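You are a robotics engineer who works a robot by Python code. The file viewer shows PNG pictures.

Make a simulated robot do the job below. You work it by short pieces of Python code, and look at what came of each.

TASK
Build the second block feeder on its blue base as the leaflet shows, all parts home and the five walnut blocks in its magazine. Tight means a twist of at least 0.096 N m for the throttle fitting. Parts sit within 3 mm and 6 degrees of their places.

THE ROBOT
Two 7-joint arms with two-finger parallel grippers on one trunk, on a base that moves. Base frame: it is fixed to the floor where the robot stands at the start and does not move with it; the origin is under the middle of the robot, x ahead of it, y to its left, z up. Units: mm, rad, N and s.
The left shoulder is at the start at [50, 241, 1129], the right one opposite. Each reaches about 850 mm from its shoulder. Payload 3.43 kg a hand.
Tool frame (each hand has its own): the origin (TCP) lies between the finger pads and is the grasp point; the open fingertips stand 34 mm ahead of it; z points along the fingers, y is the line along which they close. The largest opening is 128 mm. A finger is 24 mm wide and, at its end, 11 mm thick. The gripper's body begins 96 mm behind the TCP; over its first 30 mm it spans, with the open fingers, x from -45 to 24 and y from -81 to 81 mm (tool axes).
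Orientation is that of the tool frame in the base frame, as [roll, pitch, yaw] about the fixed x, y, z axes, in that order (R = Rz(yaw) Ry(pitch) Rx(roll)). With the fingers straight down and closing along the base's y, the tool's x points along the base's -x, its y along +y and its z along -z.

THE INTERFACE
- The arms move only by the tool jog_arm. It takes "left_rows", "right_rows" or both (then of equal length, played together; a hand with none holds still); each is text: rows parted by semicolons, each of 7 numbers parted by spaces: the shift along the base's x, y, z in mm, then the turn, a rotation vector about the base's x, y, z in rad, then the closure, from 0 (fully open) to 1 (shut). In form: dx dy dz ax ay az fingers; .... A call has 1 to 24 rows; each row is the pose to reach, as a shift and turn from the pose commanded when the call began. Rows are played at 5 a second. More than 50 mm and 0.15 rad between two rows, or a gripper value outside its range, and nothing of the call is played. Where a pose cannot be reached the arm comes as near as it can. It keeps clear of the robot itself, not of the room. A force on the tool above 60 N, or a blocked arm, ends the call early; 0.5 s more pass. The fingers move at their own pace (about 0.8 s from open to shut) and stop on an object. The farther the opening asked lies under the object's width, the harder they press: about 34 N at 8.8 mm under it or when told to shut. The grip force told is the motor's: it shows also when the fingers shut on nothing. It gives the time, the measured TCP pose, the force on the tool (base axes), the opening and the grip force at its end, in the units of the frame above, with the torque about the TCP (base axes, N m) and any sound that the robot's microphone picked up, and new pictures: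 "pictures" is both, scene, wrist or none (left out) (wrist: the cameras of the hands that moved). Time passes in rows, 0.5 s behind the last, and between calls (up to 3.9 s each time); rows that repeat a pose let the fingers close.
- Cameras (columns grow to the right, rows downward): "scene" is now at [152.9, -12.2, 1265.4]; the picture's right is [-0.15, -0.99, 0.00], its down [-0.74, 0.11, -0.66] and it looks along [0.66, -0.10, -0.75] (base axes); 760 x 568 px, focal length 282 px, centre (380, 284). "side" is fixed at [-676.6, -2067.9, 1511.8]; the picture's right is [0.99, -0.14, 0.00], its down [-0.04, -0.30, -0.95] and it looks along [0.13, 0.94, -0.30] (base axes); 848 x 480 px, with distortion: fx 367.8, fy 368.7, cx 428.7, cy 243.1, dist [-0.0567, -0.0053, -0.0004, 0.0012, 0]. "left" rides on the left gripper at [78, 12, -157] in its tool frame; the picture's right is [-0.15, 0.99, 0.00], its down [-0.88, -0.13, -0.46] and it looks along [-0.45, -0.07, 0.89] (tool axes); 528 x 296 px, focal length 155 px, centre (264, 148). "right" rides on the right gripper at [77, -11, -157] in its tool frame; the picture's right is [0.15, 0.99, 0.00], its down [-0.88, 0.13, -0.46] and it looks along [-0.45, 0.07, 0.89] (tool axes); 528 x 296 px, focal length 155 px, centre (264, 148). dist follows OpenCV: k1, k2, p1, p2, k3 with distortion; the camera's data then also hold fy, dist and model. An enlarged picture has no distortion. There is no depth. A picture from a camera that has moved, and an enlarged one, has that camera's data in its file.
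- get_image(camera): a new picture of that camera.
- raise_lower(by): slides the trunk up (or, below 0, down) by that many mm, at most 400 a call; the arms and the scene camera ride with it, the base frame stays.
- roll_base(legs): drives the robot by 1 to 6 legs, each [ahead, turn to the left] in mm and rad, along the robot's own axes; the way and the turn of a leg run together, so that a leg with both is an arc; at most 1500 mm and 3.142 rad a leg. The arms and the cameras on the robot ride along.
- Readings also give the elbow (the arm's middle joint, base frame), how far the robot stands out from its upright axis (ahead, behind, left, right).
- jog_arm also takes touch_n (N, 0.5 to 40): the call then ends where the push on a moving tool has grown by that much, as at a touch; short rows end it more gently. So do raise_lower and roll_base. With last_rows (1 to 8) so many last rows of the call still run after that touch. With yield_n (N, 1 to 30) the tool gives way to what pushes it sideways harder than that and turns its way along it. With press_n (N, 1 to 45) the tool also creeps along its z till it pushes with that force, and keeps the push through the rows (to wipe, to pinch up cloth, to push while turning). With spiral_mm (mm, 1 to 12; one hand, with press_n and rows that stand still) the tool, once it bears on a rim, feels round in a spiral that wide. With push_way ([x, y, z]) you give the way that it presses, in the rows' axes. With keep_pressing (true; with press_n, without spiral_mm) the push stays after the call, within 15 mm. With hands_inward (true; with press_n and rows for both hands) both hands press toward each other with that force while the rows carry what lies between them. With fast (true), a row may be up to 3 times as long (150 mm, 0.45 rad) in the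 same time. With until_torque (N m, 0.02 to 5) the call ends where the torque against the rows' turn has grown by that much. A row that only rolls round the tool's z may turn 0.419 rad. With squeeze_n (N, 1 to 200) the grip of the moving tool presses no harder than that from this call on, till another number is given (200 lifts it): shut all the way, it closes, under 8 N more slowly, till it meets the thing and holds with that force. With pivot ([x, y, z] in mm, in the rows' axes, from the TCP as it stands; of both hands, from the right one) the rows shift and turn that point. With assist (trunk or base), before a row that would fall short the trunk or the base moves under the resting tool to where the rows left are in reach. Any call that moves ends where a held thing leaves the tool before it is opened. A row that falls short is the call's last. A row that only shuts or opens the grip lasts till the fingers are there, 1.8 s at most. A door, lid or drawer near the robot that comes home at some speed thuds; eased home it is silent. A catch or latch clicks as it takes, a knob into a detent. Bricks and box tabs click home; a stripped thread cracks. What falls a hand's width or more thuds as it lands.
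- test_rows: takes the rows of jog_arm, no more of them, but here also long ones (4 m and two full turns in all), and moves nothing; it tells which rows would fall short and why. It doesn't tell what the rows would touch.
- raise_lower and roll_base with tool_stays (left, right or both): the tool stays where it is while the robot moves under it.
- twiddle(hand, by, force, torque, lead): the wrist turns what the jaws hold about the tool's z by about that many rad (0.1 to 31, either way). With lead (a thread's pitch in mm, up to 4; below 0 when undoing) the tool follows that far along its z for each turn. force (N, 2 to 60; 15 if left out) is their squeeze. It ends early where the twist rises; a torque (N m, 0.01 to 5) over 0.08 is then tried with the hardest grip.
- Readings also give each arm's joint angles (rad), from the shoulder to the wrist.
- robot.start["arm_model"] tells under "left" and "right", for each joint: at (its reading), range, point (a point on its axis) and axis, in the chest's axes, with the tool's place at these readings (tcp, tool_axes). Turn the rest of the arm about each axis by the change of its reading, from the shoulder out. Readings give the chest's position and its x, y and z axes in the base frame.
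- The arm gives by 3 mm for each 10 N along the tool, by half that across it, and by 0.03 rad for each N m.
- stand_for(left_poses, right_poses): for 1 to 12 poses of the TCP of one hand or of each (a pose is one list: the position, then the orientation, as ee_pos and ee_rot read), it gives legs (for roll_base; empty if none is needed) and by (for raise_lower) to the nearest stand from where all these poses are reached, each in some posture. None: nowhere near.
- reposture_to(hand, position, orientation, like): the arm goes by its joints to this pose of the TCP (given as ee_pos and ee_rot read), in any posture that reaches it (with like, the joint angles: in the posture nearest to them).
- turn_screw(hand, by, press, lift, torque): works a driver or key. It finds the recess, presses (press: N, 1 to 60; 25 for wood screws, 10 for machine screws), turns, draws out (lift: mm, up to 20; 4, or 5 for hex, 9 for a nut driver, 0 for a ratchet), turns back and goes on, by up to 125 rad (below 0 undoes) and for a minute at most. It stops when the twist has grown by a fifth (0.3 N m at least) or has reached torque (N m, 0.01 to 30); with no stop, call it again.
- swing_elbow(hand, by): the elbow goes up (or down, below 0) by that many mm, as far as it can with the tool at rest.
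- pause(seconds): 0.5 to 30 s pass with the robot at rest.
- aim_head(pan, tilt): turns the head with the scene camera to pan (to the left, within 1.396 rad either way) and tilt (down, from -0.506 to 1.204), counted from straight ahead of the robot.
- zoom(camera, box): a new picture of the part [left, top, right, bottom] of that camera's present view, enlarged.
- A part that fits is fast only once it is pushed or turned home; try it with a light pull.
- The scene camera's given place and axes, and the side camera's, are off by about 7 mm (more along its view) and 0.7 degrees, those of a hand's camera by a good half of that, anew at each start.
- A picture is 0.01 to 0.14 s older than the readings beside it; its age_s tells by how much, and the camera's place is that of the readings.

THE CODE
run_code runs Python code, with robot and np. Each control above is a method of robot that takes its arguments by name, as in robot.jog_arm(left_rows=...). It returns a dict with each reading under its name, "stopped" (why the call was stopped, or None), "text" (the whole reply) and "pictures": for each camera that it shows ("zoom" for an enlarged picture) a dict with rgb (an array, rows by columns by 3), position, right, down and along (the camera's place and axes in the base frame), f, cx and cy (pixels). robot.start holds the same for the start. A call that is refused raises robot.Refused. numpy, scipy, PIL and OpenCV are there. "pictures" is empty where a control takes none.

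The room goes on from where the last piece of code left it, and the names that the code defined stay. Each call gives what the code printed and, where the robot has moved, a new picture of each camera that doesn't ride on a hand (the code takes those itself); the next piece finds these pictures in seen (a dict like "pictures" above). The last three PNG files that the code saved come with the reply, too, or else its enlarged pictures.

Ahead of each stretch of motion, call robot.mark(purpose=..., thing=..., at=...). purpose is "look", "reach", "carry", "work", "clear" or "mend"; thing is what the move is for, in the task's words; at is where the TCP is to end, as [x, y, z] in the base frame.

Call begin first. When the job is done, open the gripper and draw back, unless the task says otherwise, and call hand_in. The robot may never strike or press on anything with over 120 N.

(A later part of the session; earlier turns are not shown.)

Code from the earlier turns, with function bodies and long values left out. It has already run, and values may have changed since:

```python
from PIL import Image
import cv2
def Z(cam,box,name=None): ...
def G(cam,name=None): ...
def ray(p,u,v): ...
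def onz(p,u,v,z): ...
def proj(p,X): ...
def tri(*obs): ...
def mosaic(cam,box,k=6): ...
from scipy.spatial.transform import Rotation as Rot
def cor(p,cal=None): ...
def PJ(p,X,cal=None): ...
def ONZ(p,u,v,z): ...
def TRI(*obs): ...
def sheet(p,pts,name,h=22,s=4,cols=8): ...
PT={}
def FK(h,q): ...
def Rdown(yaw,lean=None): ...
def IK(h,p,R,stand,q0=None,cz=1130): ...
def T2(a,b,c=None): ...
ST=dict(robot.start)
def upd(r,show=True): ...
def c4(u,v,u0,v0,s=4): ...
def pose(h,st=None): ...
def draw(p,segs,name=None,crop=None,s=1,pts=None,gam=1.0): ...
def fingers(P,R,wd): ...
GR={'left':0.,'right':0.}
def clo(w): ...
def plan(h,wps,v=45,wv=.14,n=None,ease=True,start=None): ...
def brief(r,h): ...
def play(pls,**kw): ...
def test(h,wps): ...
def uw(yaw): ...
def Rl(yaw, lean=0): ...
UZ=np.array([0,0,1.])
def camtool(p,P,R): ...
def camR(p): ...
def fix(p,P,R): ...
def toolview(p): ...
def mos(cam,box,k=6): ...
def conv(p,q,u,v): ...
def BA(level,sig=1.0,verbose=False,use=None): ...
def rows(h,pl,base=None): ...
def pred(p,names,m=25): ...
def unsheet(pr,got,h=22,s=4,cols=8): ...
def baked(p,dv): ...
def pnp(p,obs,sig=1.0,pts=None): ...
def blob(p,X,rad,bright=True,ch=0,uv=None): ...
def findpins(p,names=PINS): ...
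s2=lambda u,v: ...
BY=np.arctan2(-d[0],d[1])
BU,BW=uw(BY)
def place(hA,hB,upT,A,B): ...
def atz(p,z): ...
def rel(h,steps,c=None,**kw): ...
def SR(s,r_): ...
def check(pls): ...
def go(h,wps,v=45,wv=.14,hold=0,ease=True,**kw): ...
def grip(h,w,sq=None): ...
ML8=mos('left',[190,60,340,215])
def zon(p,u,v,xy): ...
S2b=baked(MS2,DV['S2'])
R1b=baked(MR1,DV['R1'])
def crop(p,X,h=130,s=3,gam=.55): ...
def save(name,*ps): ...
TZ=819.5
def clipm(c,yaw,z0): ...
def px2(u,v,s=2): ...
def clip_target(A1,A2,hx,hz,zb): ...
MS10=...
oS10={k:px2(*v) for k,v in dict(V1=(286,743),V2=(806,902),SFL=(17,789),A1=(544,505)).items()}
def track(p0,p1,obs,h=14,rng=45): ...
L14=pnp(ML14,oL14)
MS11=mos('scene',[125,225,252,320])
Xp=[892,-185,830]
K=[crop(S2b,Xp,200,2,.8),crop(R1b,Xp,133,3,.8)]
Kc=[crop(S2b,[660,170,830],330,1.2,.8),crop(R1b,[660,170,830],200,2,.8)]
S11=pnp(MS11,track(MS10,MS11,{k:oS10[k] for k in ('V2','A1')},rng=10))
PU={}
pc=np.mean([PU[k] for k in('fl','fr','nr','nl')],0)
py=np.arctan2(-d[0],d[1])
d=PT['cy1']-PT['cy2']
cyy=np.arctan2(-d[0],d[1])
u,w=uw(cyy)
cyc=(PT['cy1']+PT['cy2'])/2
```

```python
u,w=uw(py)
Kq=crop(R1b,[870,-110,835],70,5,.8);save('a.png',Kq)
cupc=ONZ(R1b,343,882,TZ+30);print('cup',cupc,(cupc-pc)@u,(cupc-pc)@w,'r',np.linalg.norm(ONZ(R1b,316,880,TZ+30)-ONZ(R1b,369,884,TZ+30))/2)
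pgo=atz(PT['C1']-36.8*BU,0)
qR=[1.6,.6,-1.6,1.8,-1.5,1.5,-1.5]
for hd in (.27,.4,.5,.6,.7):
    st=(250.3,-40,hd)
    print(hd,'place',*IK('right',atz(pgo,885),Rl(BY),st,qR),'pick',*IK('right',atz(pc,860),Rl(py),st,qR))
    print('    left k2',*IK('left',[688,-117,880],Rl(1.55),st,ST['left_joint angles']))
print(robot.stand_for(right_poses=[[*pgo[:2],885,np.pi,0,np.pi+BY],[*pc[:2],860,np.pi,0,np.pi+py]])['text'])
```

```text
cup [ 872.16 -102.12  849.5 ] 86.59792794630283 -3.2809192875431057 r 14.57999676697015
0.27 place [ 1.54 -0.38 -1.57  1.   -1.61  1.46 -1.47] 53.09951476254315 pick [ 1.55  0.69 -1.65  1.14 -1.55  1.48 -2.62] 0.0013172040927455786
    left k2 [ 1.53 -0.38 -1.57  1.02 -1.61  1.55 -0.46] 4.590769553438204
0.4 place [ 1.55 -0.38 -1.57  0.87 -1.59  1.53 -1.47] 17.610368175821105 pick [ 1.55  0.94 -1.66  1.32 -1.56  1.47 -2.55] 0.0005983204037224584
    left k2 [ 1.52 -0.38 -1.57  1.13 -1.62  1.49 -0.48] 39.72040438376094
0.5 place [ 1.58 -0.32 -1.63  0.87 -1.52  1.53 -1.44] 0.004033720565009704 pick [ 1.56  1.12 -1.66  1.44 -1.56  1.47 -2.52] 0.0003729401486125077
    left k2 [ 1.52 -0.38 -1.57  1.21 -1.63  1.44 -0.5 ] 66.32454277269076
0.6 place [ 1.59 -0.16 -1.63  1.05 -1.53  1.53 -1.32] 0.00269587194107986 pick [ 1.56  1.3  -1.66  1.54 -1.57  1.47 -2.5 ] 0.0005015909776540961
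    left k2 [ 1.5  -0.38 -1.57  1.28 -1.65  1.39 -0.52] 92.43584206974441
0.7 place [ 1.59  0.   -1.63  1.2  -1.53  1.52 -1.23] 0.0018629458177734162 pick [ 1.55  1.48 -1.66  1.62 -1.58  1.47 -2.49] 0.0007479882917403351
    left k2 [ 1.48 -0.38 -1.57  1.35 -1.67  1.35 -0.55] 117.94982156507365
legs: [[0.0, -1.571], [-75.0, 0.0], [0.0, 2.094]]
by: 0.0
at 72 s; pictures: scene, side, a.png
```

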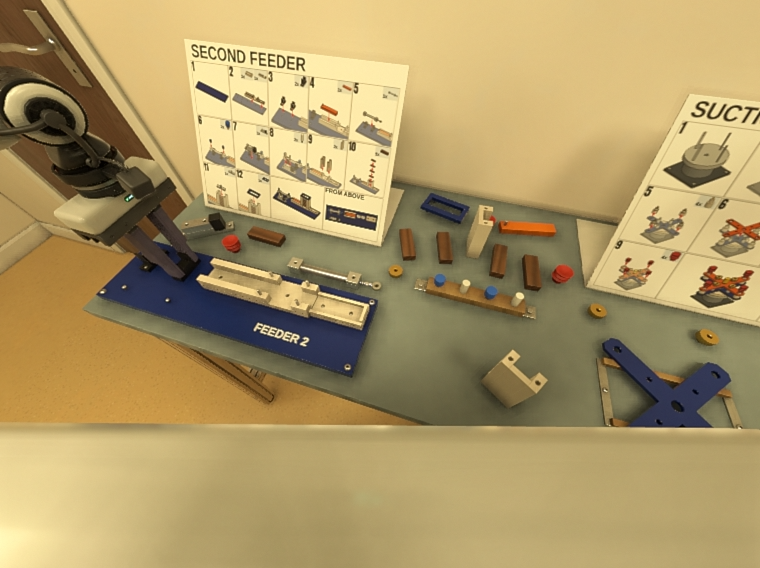

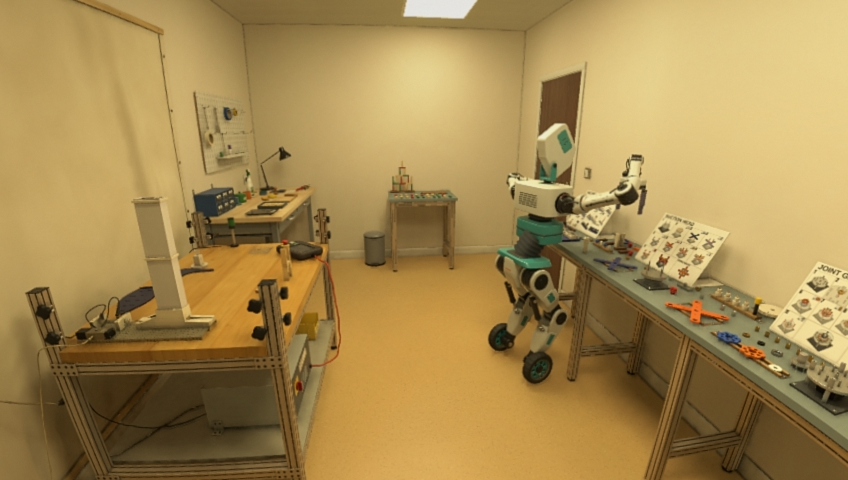

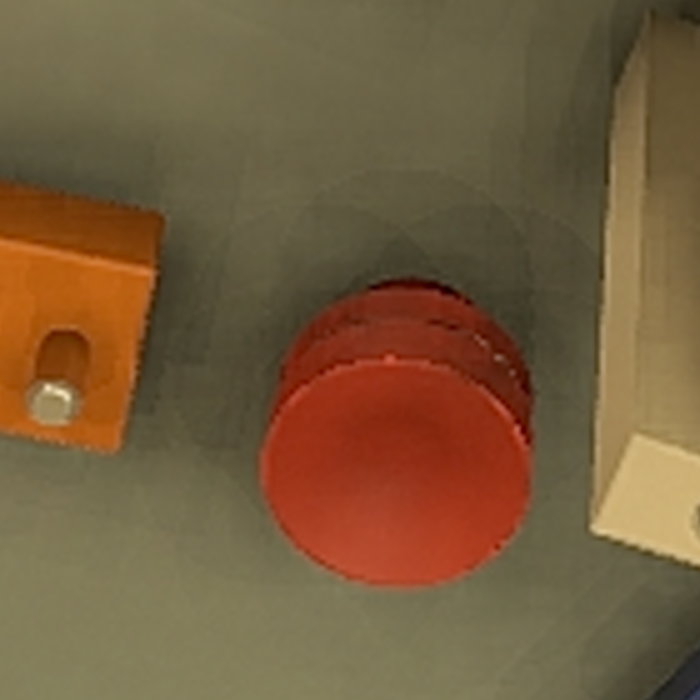

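```python
# finger profile from an earlier hand picture
T8=cor(toolview(ML8))
for uv in ((596,376),(645,369),(660,385),(693,445),(735,447),(790,530),(860,620)):
    o,d=ray(T8,*uv);X=o+d*(11.4-o[0])/d[0];print(uv,round(X[1]-31.1,1),round(34-X[2],1))
P,R=pose('left')
robot.mark(purpose='clear',thing='second clip (step 3)',at=[600,460,965])
r=rel('left',[(0,0,3.5)],c=clo(40))
r=go('left',[(P+[0,2,45],),([600,460,965],)])
robot.mark(purpose='reach',thing='orange pusher (step 4)',at=atz(pc,TZ+40).tolist())
r=upd(robot.roll_base(legs=[[0,0.33]]))
```

```text
(596, 376) 1.0 -1.1
(645, 369) 11.3 -0.9
(660, 385) 12.1 9.9
(693, 445) 11.1 41.2
(735, 447) 17.3 44.5
(790, 530) 16.3 74.4
(860, 620) 16.7 97.3
t=73.2 left pos [592.2 423.7 879.3] rot [-3.14, 0.004, -1.593] F [-0.5, -0.4, -1.0] T [-0.03, 0.02, 0.0] w 40.2 g 0.2 q [1.868, 1.105, -1.998, 1.766, -1.475, 1.389, -1.241] elbow [306.3, 504.5, 1166.5] chest [250.5, -39.7, 1129.6] stopped: None
   >> left joints allow a turn about the tool's z of: [1.745, -4.189]
t=75.0 left pos [600.6 459.5 964.2] rot [-3.14, 0.004, -1.593] F [-0.7, -0.2, -0.1] T [-0.05, 0.04, -0.02] w 40.2 g 0.1 q [1.983, 1.098, -1.901, 1.613, -1.391, 1.6, -1.379] elbow [304.8, 507.7, 1185.0] chest [250.5, -39.7, 1129.7] stopped: None
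   >> left joints allow a turn about the tool's z of: [1.571, -4.363]
   err [ 0.6 -0.5 -0.8] [-0.  0. -0.] rows 4
clock: 76.8
left_ee_pos: [418.3, 546.8, 964.3]
left_ee_rot: [-3.139, 0.004, -1.257]
left_contact_force: [-0.5, 0.4, 0.6]
left_torque: [0.02, -0.01, -0.03]
left_width: 40.2
left_grip_force: 0.0
left_joint angles: [1.981, 1.1, -1.901, 1.616, -1.391, 1.6, -1.375]
left_elbow: [124.1, 490.3, 1186.9]
right_ee_pos: [724.9, -180.9, 1137.4]
right_ee_rot: [3.14, 0.0, -2.536]
right_contact_force: [1.1, -0.4, 0.1]
right_torque: [0.01, 0.02, 0.0]
right_width: 128.4
right_grip_force: 0.1
right_joint angles: [2.936, 1.258, -2.286, 1.915, -1.014, 2.019, -2.498]
right_elbow: [622.8, -426.6, 1233.0]
trunk travel left (down, up): [-300.0, 101.0]
robot x, y, heading: [257.9, -36.1, 0.605]
stands out: [540.0, 280.0, 574.0, 600.0]
chest position: [250.4, -39.5, 1129.7]
chest axes: [[0.8214, 0.5703, 0.0], [-0.5703, 0.8214, -0.0002], [-0.0001, 0.0001, 1.0]]
head pan, tilt: [0.002, 0.977]
at 77 s; pictures: scene, side
```

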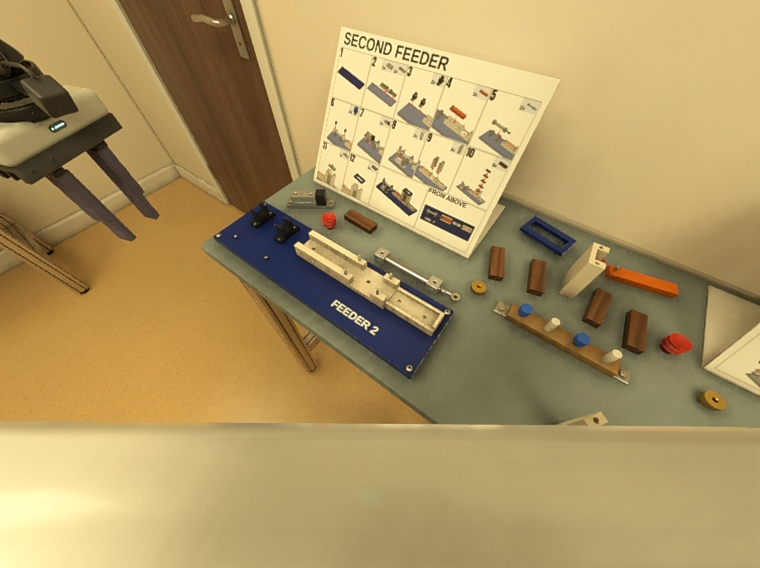

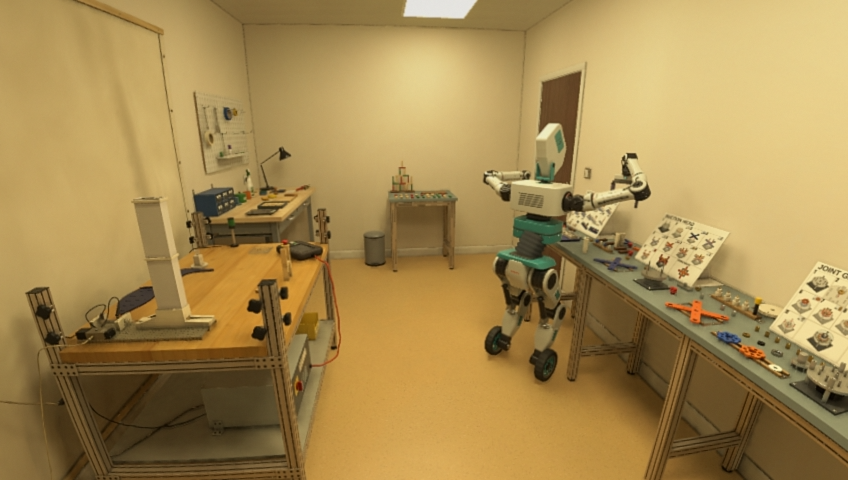

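```python
u,w=uw(py);Rpu=Rl(py);Ppu=atz(pc,TZ+40)-1.0*u
GR['right']=0.
r=go('right',[([850,-196,1015],Rl(.3),clo(122)),(Ppu+70*UZ,Rpu,clo(119)),(Ppu+45*UZ,Rpu,clo(119))])
MR2=mos('right',[180,60,370,170]);P,R=pose('right')
draw(MR2,fingers(P,R,ST['right_width']),'a.png',pts=list(PU.values())+[cupc],s=1.3,gam=.8);
```

```text
t=78.8 right pos [ 892.7 -187.2  905.3] rot [-3.141, -0.005, -2.943] F [0.1, -0.1, 0.5] T [0.03, -0.01, 0.03] w 119.3 g 0.1 q [2.093, 1.274, -2.187, 1.545, -1.417, 1.468, -2.515] elbow [674.8, -393.4, 1168.5] chest [250.6, -40.0, 1125.6] stopped: None
   >> right joints allow a turn about the tool's z of: [5.411, -0.349]
   err [0.38 0.23 0.8 ] [-1.56  4.79  4.04] rows 8
at 79 s; pictures: scene, side, a.png
```

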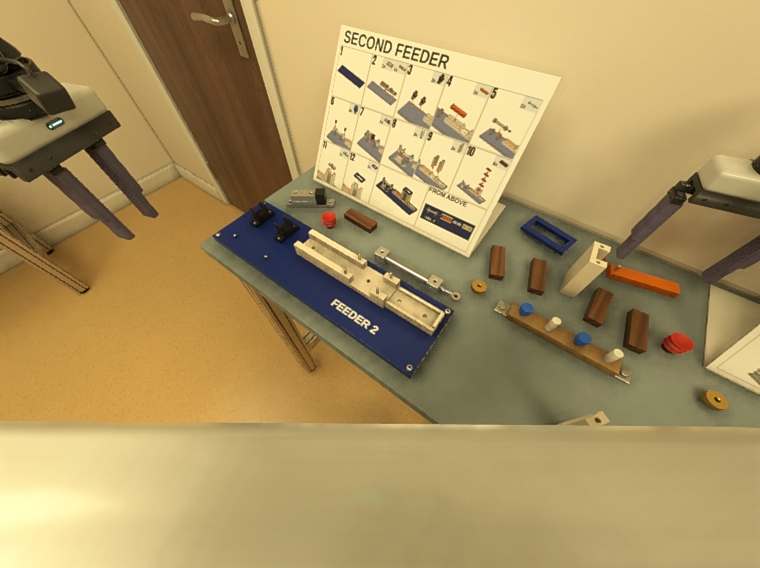

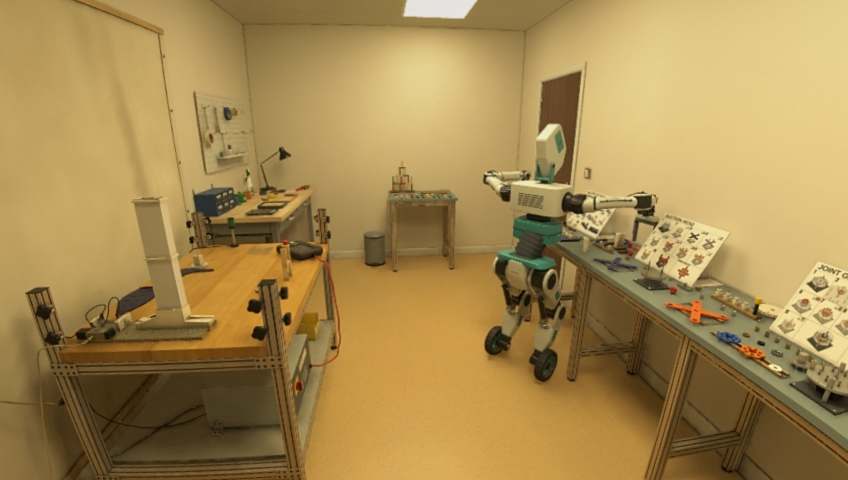

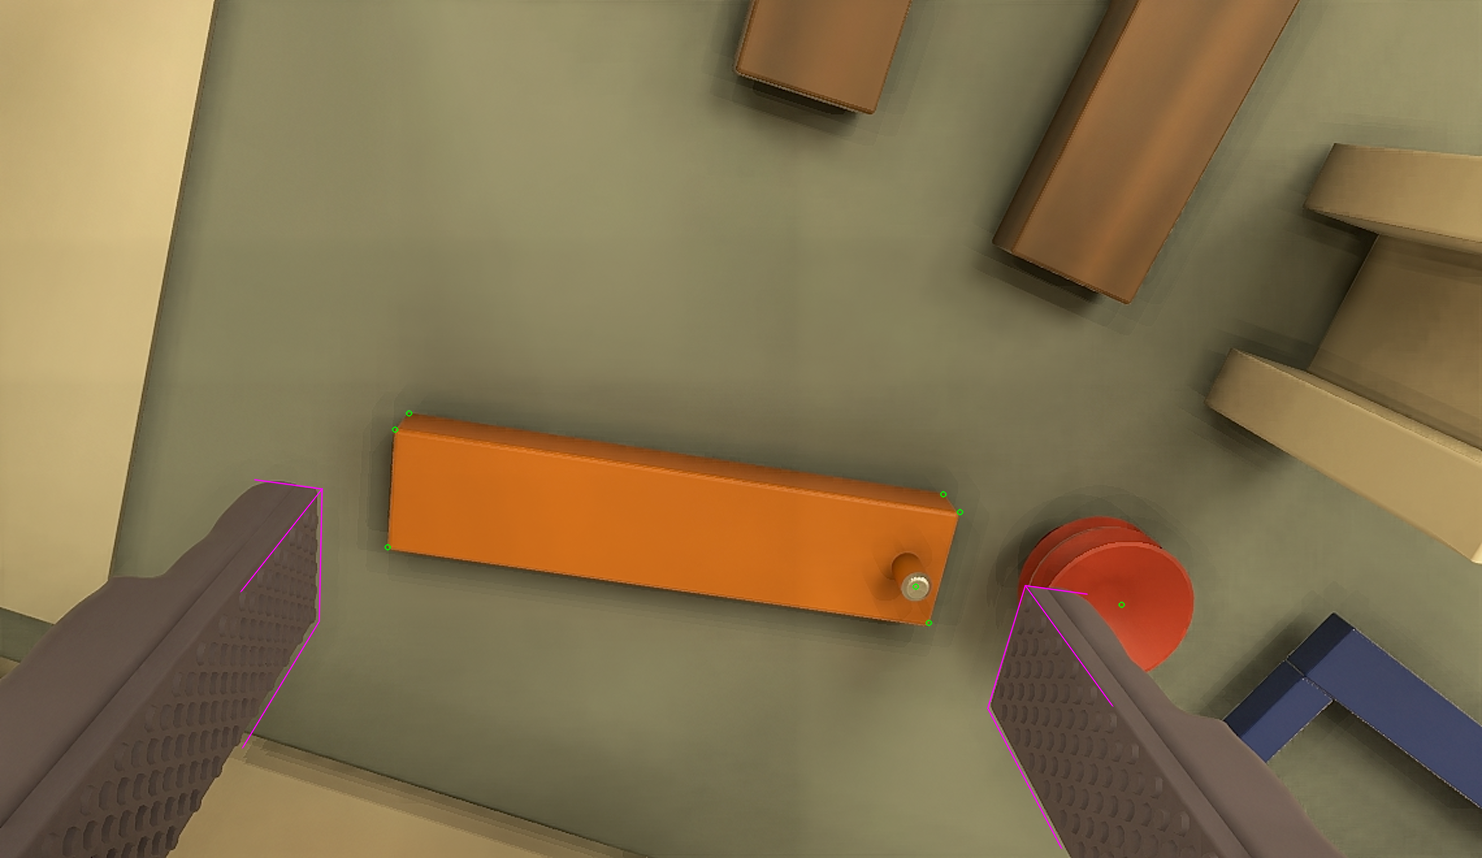

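```python
o=-.7*u-.4*w
r=rel('right',[(o[0],o[1],-z,.0016,-.0048,-.004) for z in (8,20,32,41,45.6)],touch_n=4)
MR3=mos('right',[180,100,370,180]);P,R=pose('right')
draw(MR3,fingers(P,R,ST['right_width']),'a.png',pts=list(PU.values())+[cupc],s=1.3,gam=.8);
```

```text
t=81.0 right pos [ 890.8 -188.6  859.5] rot [3.138, 0.003, -2.953] F [-0.3, 0.2, 0.9] T [-0.01, 0.01, -0.02] w 119.3 g 0.1 q [1.993, 1.279, -2.203, 1.557, -1.447, 1.344, -2.498] elbow [678.2, -391.6, 1158.8] chest [250.7, -39.9, 1125.5] stopped: None
   >> right joints allow a turn about the tool's z of: [5.411, -0.524]
at 81 s; pictures: scene, side, a.png
```

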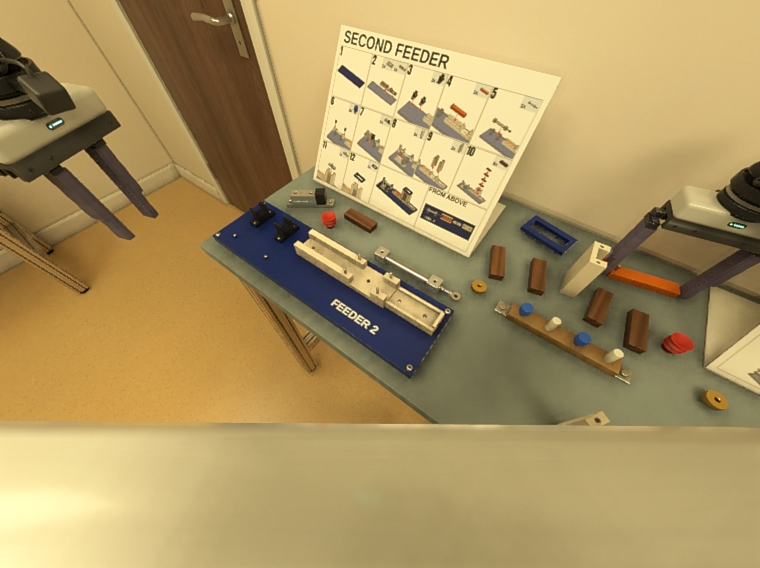

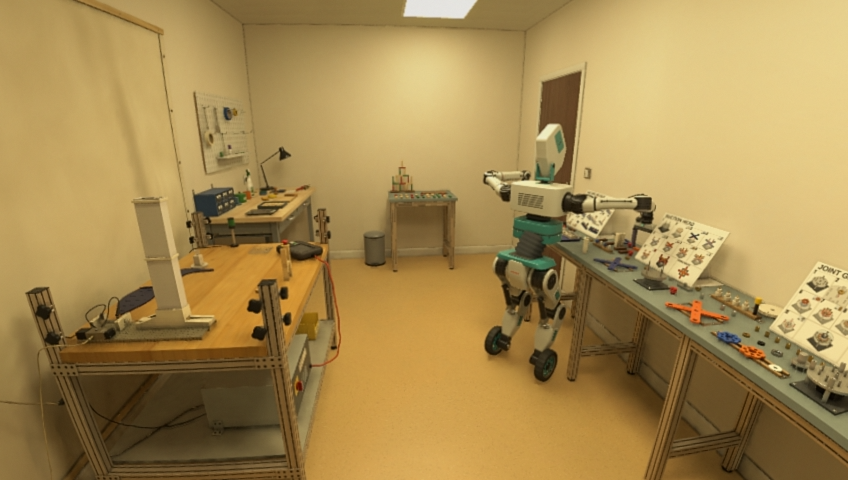

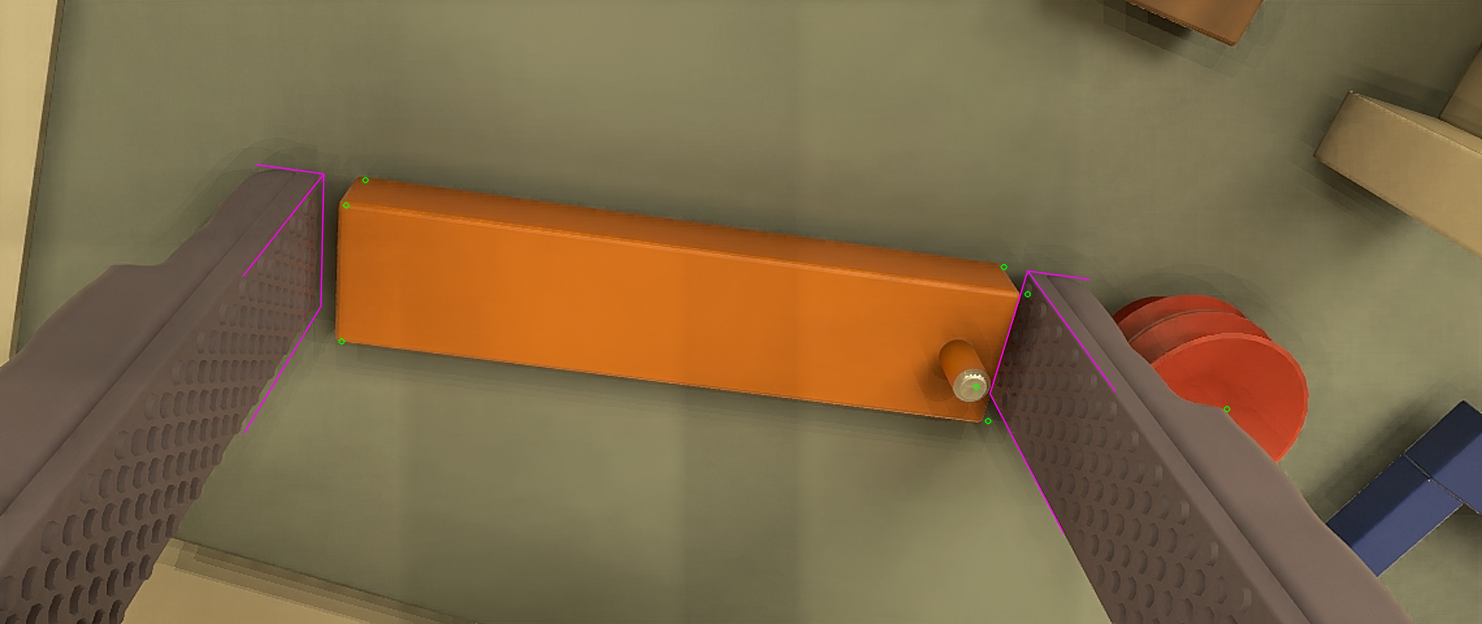

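```python
o=1.5*w
r=rel('right',[(o[0],o[1],0)]*3+[(o[0],o[1],0,0,0,0,clo(100))],squeeze_n=25)
MR4=mos('right',[215,100,325,170]);P,R=pose('right')
if 109<ST['right_width']<114:
    Pp=atz(pgo,861+7+40);Rp=Rl(BY)
    robot.mark(purpose='carry',thing='orange pusher (step 4)',at=atz(pgo,885).tolist())
    r=go('right',[(P+[-2,-1,55],R),([830,-170,965],),([690,20,975],Rl(.1)),([610,265,950],Rp),(Pp+[0,-2,16],Rp),(Pp,Rp)])
    MR5=mos('right',[160,50,400,180]);MS12=mos('scene',[255,205,405,310])
    save('a.png',MR5);Image.fromarray(cv2.resize(MS12['rgb'],None,fx=1.5,fy=1.5,interpolation=cv2.INTER_CUBIC)).save('b.png')
```

```text
t=83.3 right pos [ 894.  -187.   859.3] rot [3.138, 0.003, -2.953] F [0.8, 0.0, 0.0] T [-0.02, 0.01, -0.01] w 110.9 g 20.5 q [1.988, 1.274, -2.201, 1.545, -1.442, 1.342, -2.505] elbow [676.6, -388.3, 1160.2] chest [250.7, -40.0, 1125.5] stopped: None
   >> right joints allow a turn about the tool's z of: [5.411, -0.349]
t=87.5 right pos [589.2 313.3 907.3] rot [3.14, 0.003, 3.125] F [0.2, -0.3, -0.4] T [0.03, -0.01, 0.01] w 110.9 g 20.1 q [1.806, -0.178, -1.894, 1.065, -1.187, 1.377, -1.353] elbow [631.9, 22.1, 1193.7] chest [250.1, -40.0, 1129.7] stopped: None
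   >> right joints allow a turn about the tool's z of: [2.967, -1.571]
   err [-1.69  0.42 -0.7 ] [ 1.54 -3.03  0.75] rows 18
at 87 s; pictures: scene, side, a.png, b.png
```

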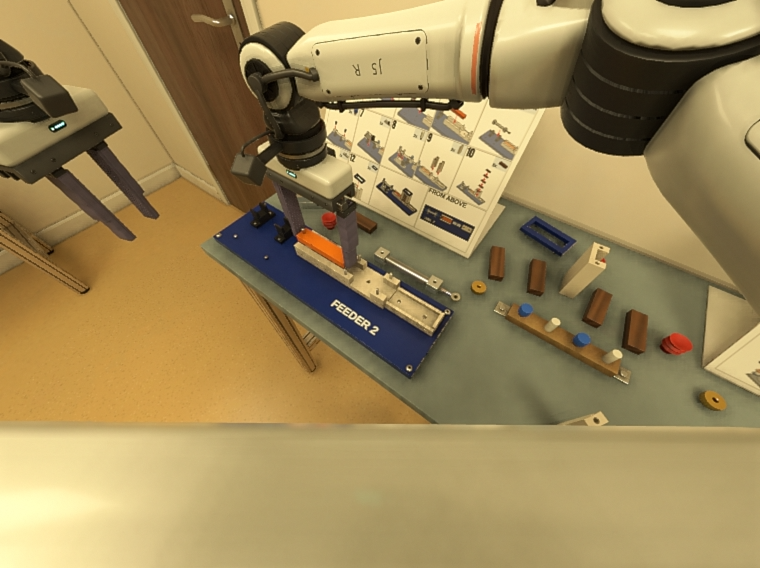

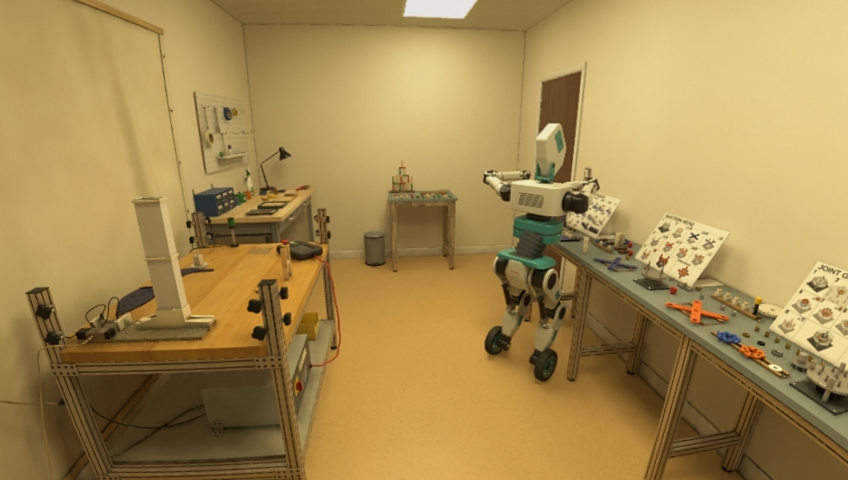

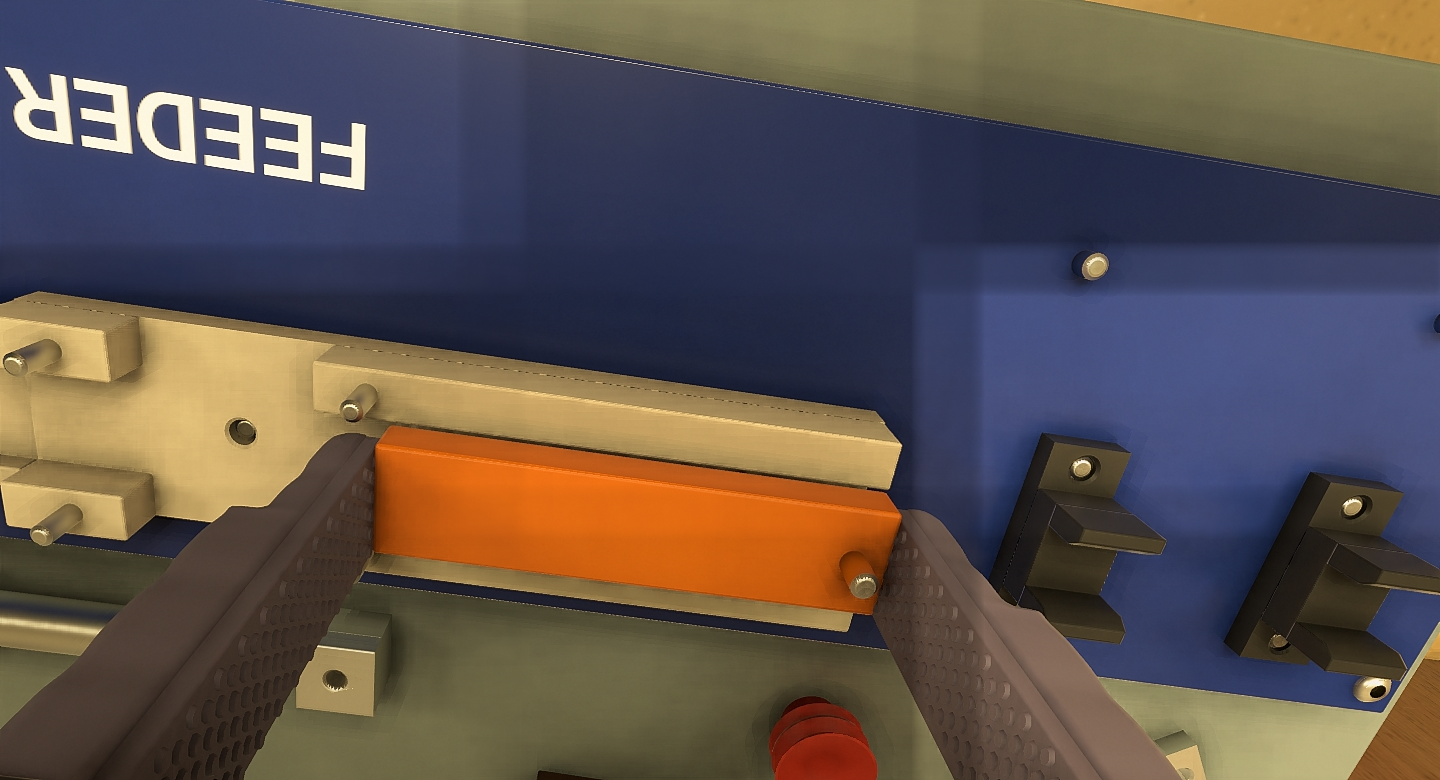

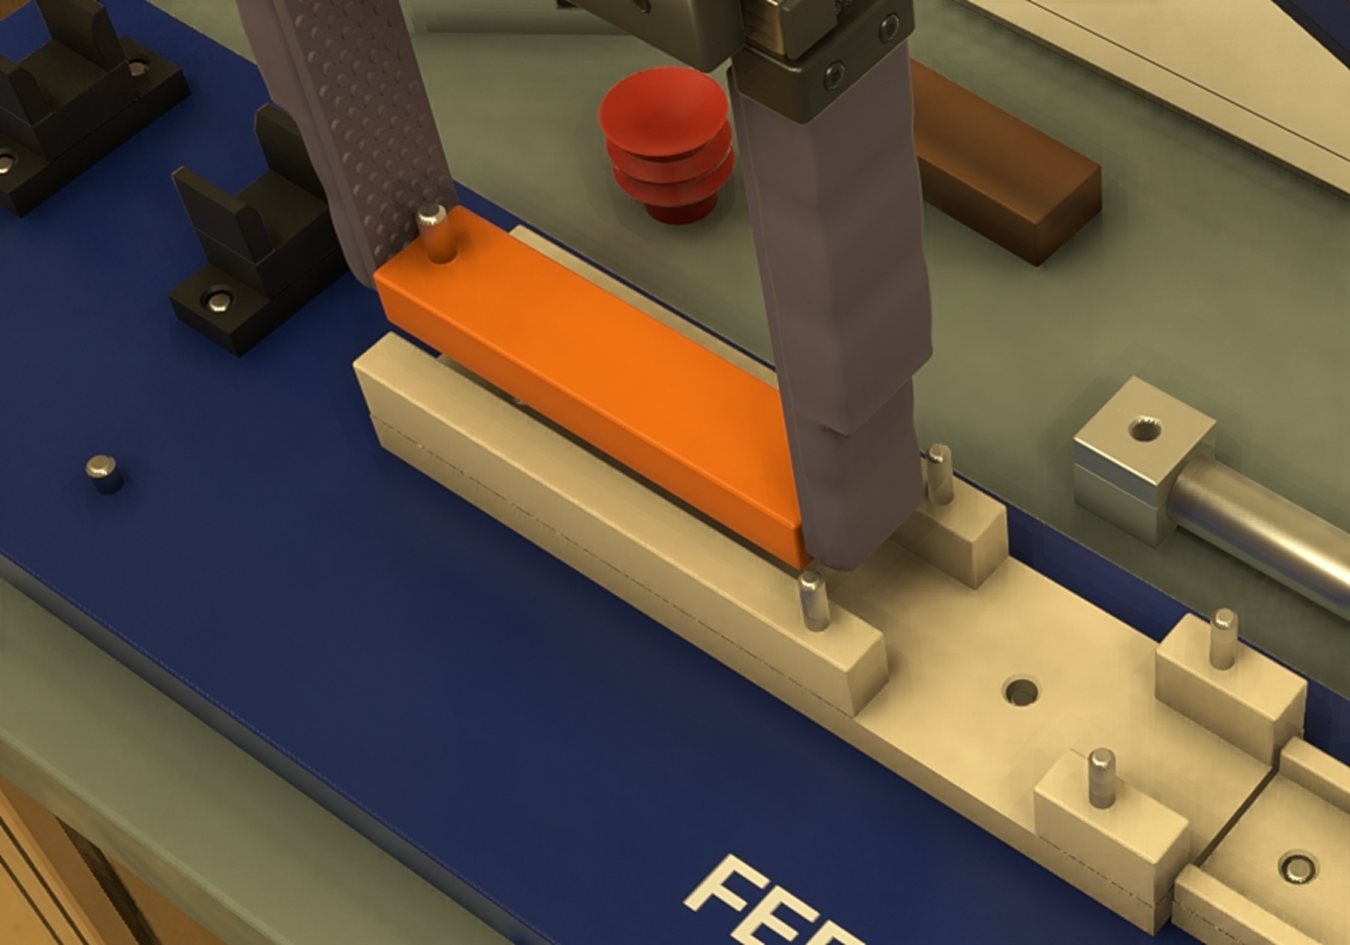

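```python
oR5=dict(Fb=(367,124),Ft=(365,190),V2=(1095,266),B1=(1082,467),A1=(1354,506),cy1=(335,682),SBL=(1378,691))
oS12={k:px2(*v,1.5) for k,v in dict(V2=(100,465),B1=(219,301),cy1=(1145,428),T1=(1298,868),Fb=(684,905),Ft=(729,854)).items()}
R5=pnp(MR5,oR5);S12=pnp(MS12,oS12)
def bf(X,o='C1'): return np.array([(X-PT[o])@BU,(X-PT[o])@BW,X[2]])
Q={}
for n,(q,s) in dict(pin=((864,586),(431,213)),nl=((901,513),(374,276)),nr=((376,443),(800,528)),nlb=((888,493),(388,321)),nrb=((390,425),(802,569)),
   pn=((351,409),(811,579)),pn2=((14,364),(1102,757)),pf2=((42,535),(1224,617)),no=((902,445),(354,365)),ni=((889,488),(391,332))).items():
    X,e=TRI((R5,*q),(S12,*px2(*s,1.5)));Q[n]=X;print(n,bf(X),e)
print('pf',bf(ONZ(S12,*px2(938,453,1.5),Q['pn'][2])))
P,R=R5['tool'];print('tool',bf(P),bf(P+R@[0,0,34]),Rot.from_matrix(R@Rp.T).as_rotvec()*1000)
print('eye will be at',bf((PT['A1']+PT['A2']+PT['B1']+PT['B2'])/4)[0]-101.6)
```

```text
pnp right dv [ 0.46 -0.2  -0.11] [ 0.03 -0.08  1.02] res {'Fb': [0.4, -0.6], 'Ft': [-0.3, 0.5], 'V2': [1.0, 0.5], 'B1': [-0.2, -0.1], 'A1': [-2.1, -0.3], 'cy1': [-0.2, -0.3], 'SBL': [1.1, 0.3]}
pnp scene dv [ 0.25  0.18 -0.12] [-0.45  0.62  0.11] res {'V2': [-0.1, -0.4], 'B1': [0.3, 1.5], 'cy1': [-0.2, -0.8], 'T1': [0.6, 1.4], 'Fb': [-1.4, -0.4], 'Ft': [0.7, -0.7]}
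pin [ 11.67  -3.09 892.97] [0.1, 0.1]
nl [ 19.34 -15.53 880.75] [0.2, 0.2]
nr [-92.42 -14.55 880.46] [0.6, 0.6]
nlb [ 20.53 -14.9  866.45] [0.1, 0.1]
nrb [-92.06 -15.1  868.55] [0.2, 0.2]
pn [-98.87 -19.57 875.23] [0.3, 0.3]
pn2 [-166.91  -19.3   875.24] [0.2, 0.2]
pf2 [-166.63   19.3   875.05] [0.2, 0.2]
no [ 22.76 -24.61 860.14] [0.0, 0.0]
ni [ 22.2  -14.25 861.38] [0.1, 0.1]
pf [-98.86  19.1  875.23]
tool [-36.35  -2.31 907.1 ] [-36.32  -2.26 873.1 ] [ 1.05 -1.39  0.53]
eye will be at 11.170323203873636
at 87 s; pictures: none, as the robot has not moved
```

```python
o=2.55*BW-.45*BU
r=rel('right',[(o[0],o[1],-z) for z in (0.5,3,7,12,17,21,23.5)],touch_n=5)
MR6=mos('right',[160,50,400,180]);save('a.png',MR6)
```

```text
t=89.1 right pos [591.2 311.7 896.2] rot [-3.141, 0.003, 3.125] F [0.1, -0.1, 0.9] T [0.03, 0.0, 0.01] w 110.9 g 19.9 q [1.787, -0.171, -1.904, 1.066, -1.201, 1.363, -1.354] elbow [633.5, 18.0, 1186.0] chest [250.1, -40.0, 1129.7] stopped: stopped in row 6 (right hand): the force on the tool changed by as much as was asked; the commanded pose now lies on the row's line, as far along as the tool got
   >> right joints allow a turn about the tool's z of: [3.316, -1.571] | stopped in row 6 (right hand): the force on the tool changed by as much as was asked; the commanded pose now lies on the row's line, as far along as the tool got
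at 89 s; pictures: scene, side, a.png
```

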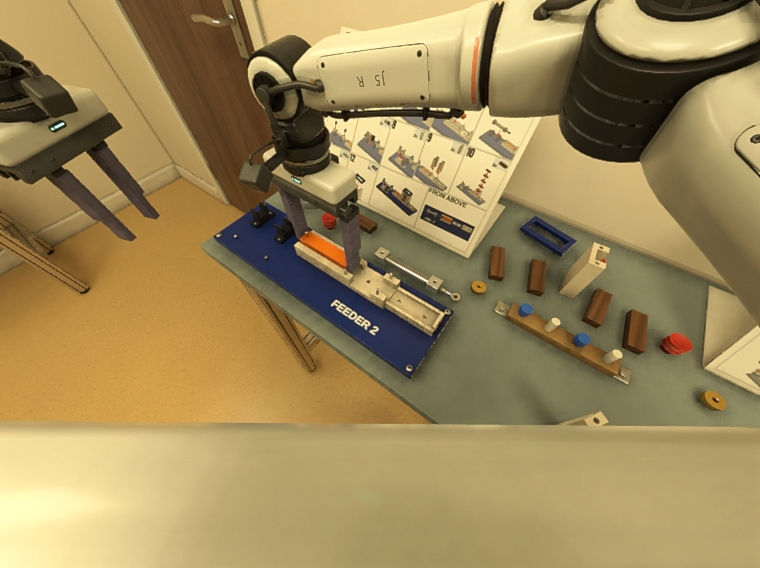

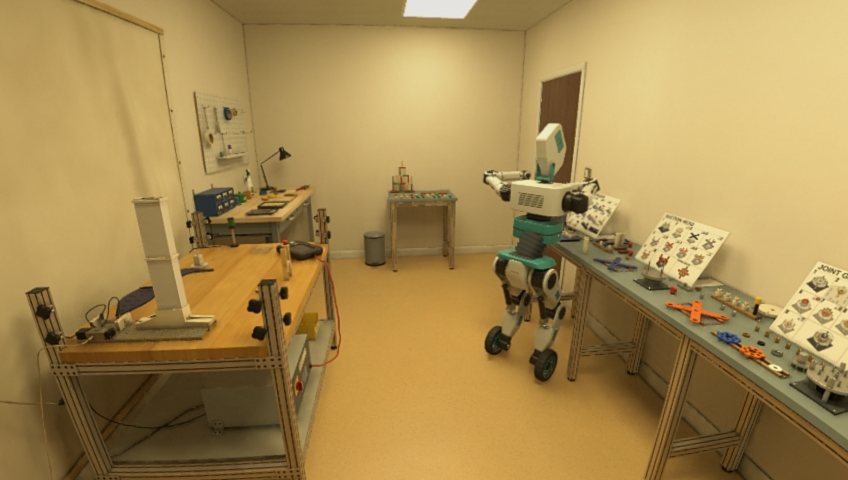

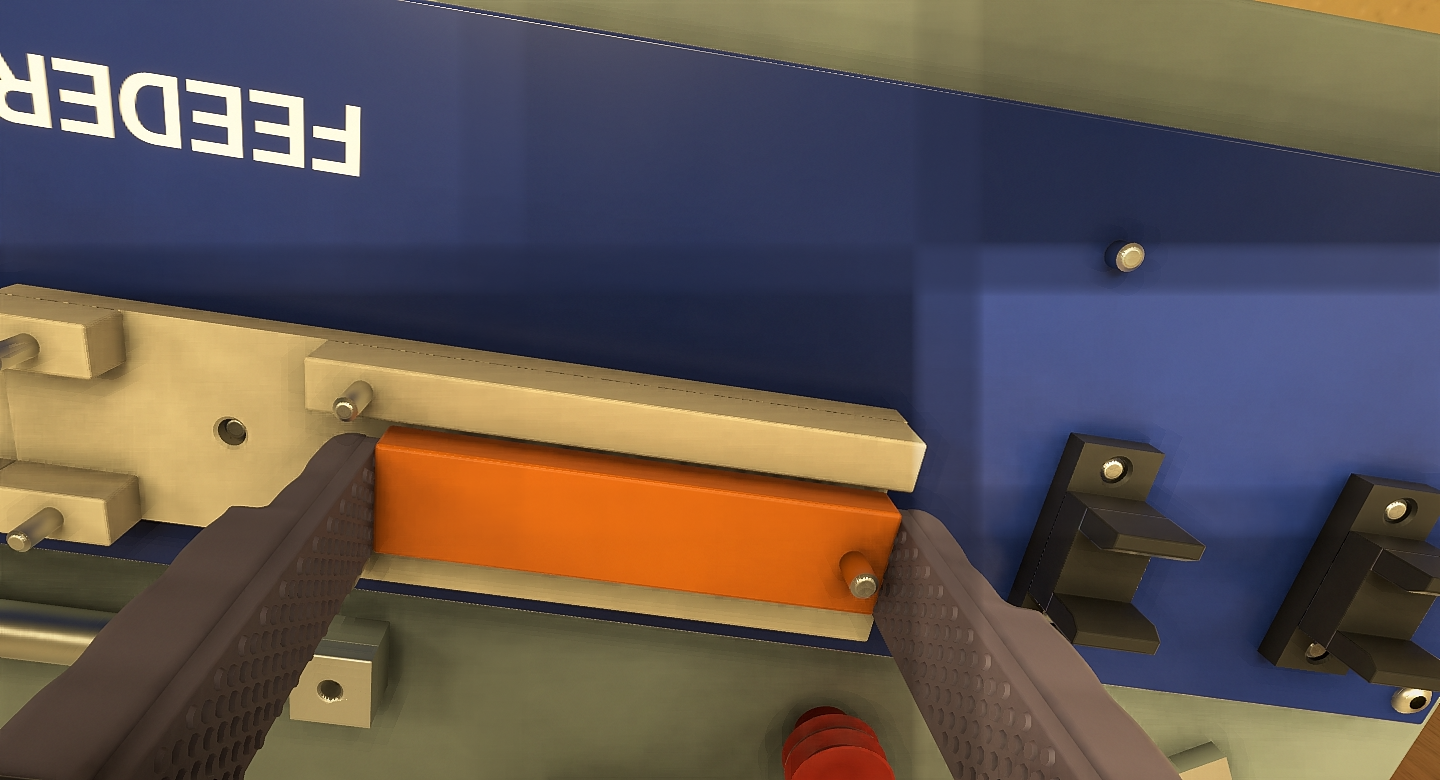

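```python
R6=pnp(MR6,dict(Fb=(361,106),Ft=(360,177),V2=(1130,257),B1=(1114,469),A1=(1396,510),cy1=(330,692),SBL=(1418,703)))
P,R=R6['tool'];print('tool',bf(P),bf(P+R@[0,0,34]),Rot.from_matrix(R@Rp.T).as_rotvec()*1000)
for sy in (-1,1):
    for sx in (-1,1): print(sx,sy,bf(P+R@[sx*11.44,sy*56,33.9]))
for n,uv in dict(ni=(913,491),ni2=(306,410),no=(926,445),fo=(866,641),fo2=(372,578)).items(): print(n,bf(ONZ(R6,*uv,861)))
MS13=mos('scene',[280,215,407,310]);Image.fromarray(cv2.resize((255*(MS13['rgb'][:420,:560]/255.)**.7).astype(np.uint8),None,fx=2.6,fy=2.6,interpolation=cv2.INTER_CUBIC)).save('b.png')
```

```text
pnp right dv [0.81 0.94 0.12] [-0.75  0.36  0.34] res {'Fb': [1.2, -0.1], 'Ft': [-0.5, 0.2], 'V2': [0.9, 0.5], 'B1': [-1.4, -0.2], 'A1': [-0.5, -0.3], 'cy1': [-0.5, 0.2], 'SBL': [1.0, -0.1]}
tool [-37.65   1.29 896.47] [-37.66   1.36 862.47] [-0.53 -2.08  0.5 ]
-1 -1 [-93.66  12.83 862.62]
1 -1 [-93.67 -10.05 862.57]
-1 1 [ 18.34  12.77 862.56]
1 1 [ 18.33 -10.11 862.52]
ni [ 22.63 -14.29 861.  ]
ni2 [-110.52  -13.46  861.  ]
no [ 22.38 -25.01 861.  ]
fo [ 22.44  24.73 861.  ]
fo2 [-95.72  24.8  861.  ]
at 89 s; pictures: b.png
```

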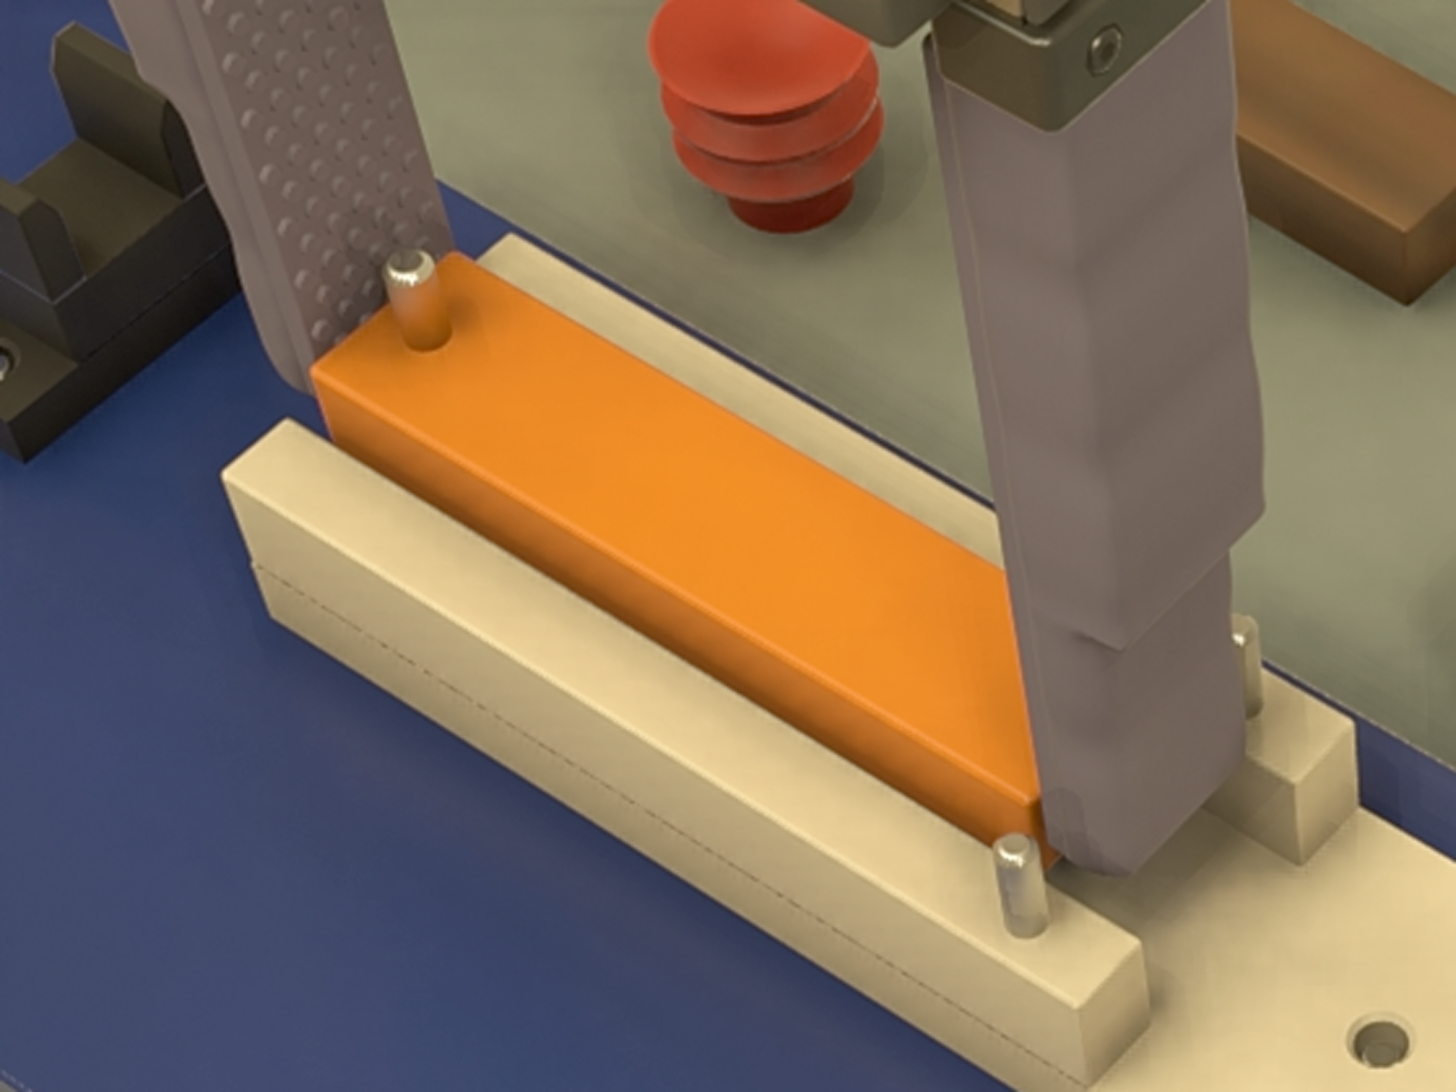

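```python
o=-1.55*BW+.85*BU
r=rel('right',[(o[0]*.6,o[1]*.6,.8),(o[0],o[1],.5)]+[(o[0],o[1],-z) for z in (2,5,8,11,13)],touch_n=5)
MR7=mos('right',[160,50,400,180]);save('a.png',MR7)
```

```text
t=90.8 right pos [589.6 313.2 884.9] rot [3.14, 0.003, 3.125] F [1.7, 0.5, 0.2] T [0.01, -0.03, 0.01] w 110.9 g 19.7 q [1.768, -0.18, -1.915, 1.065, -1.213, 1.344, -1.351] elbow [631.5, 22.0, 1180.2] chest [250.1, -40.0, 1129.7] stopped: None
   >> right joints allow a turn about the tool's z of: [3.316, -1.571]
at 91 s; pictures: scene, side, a.png
```

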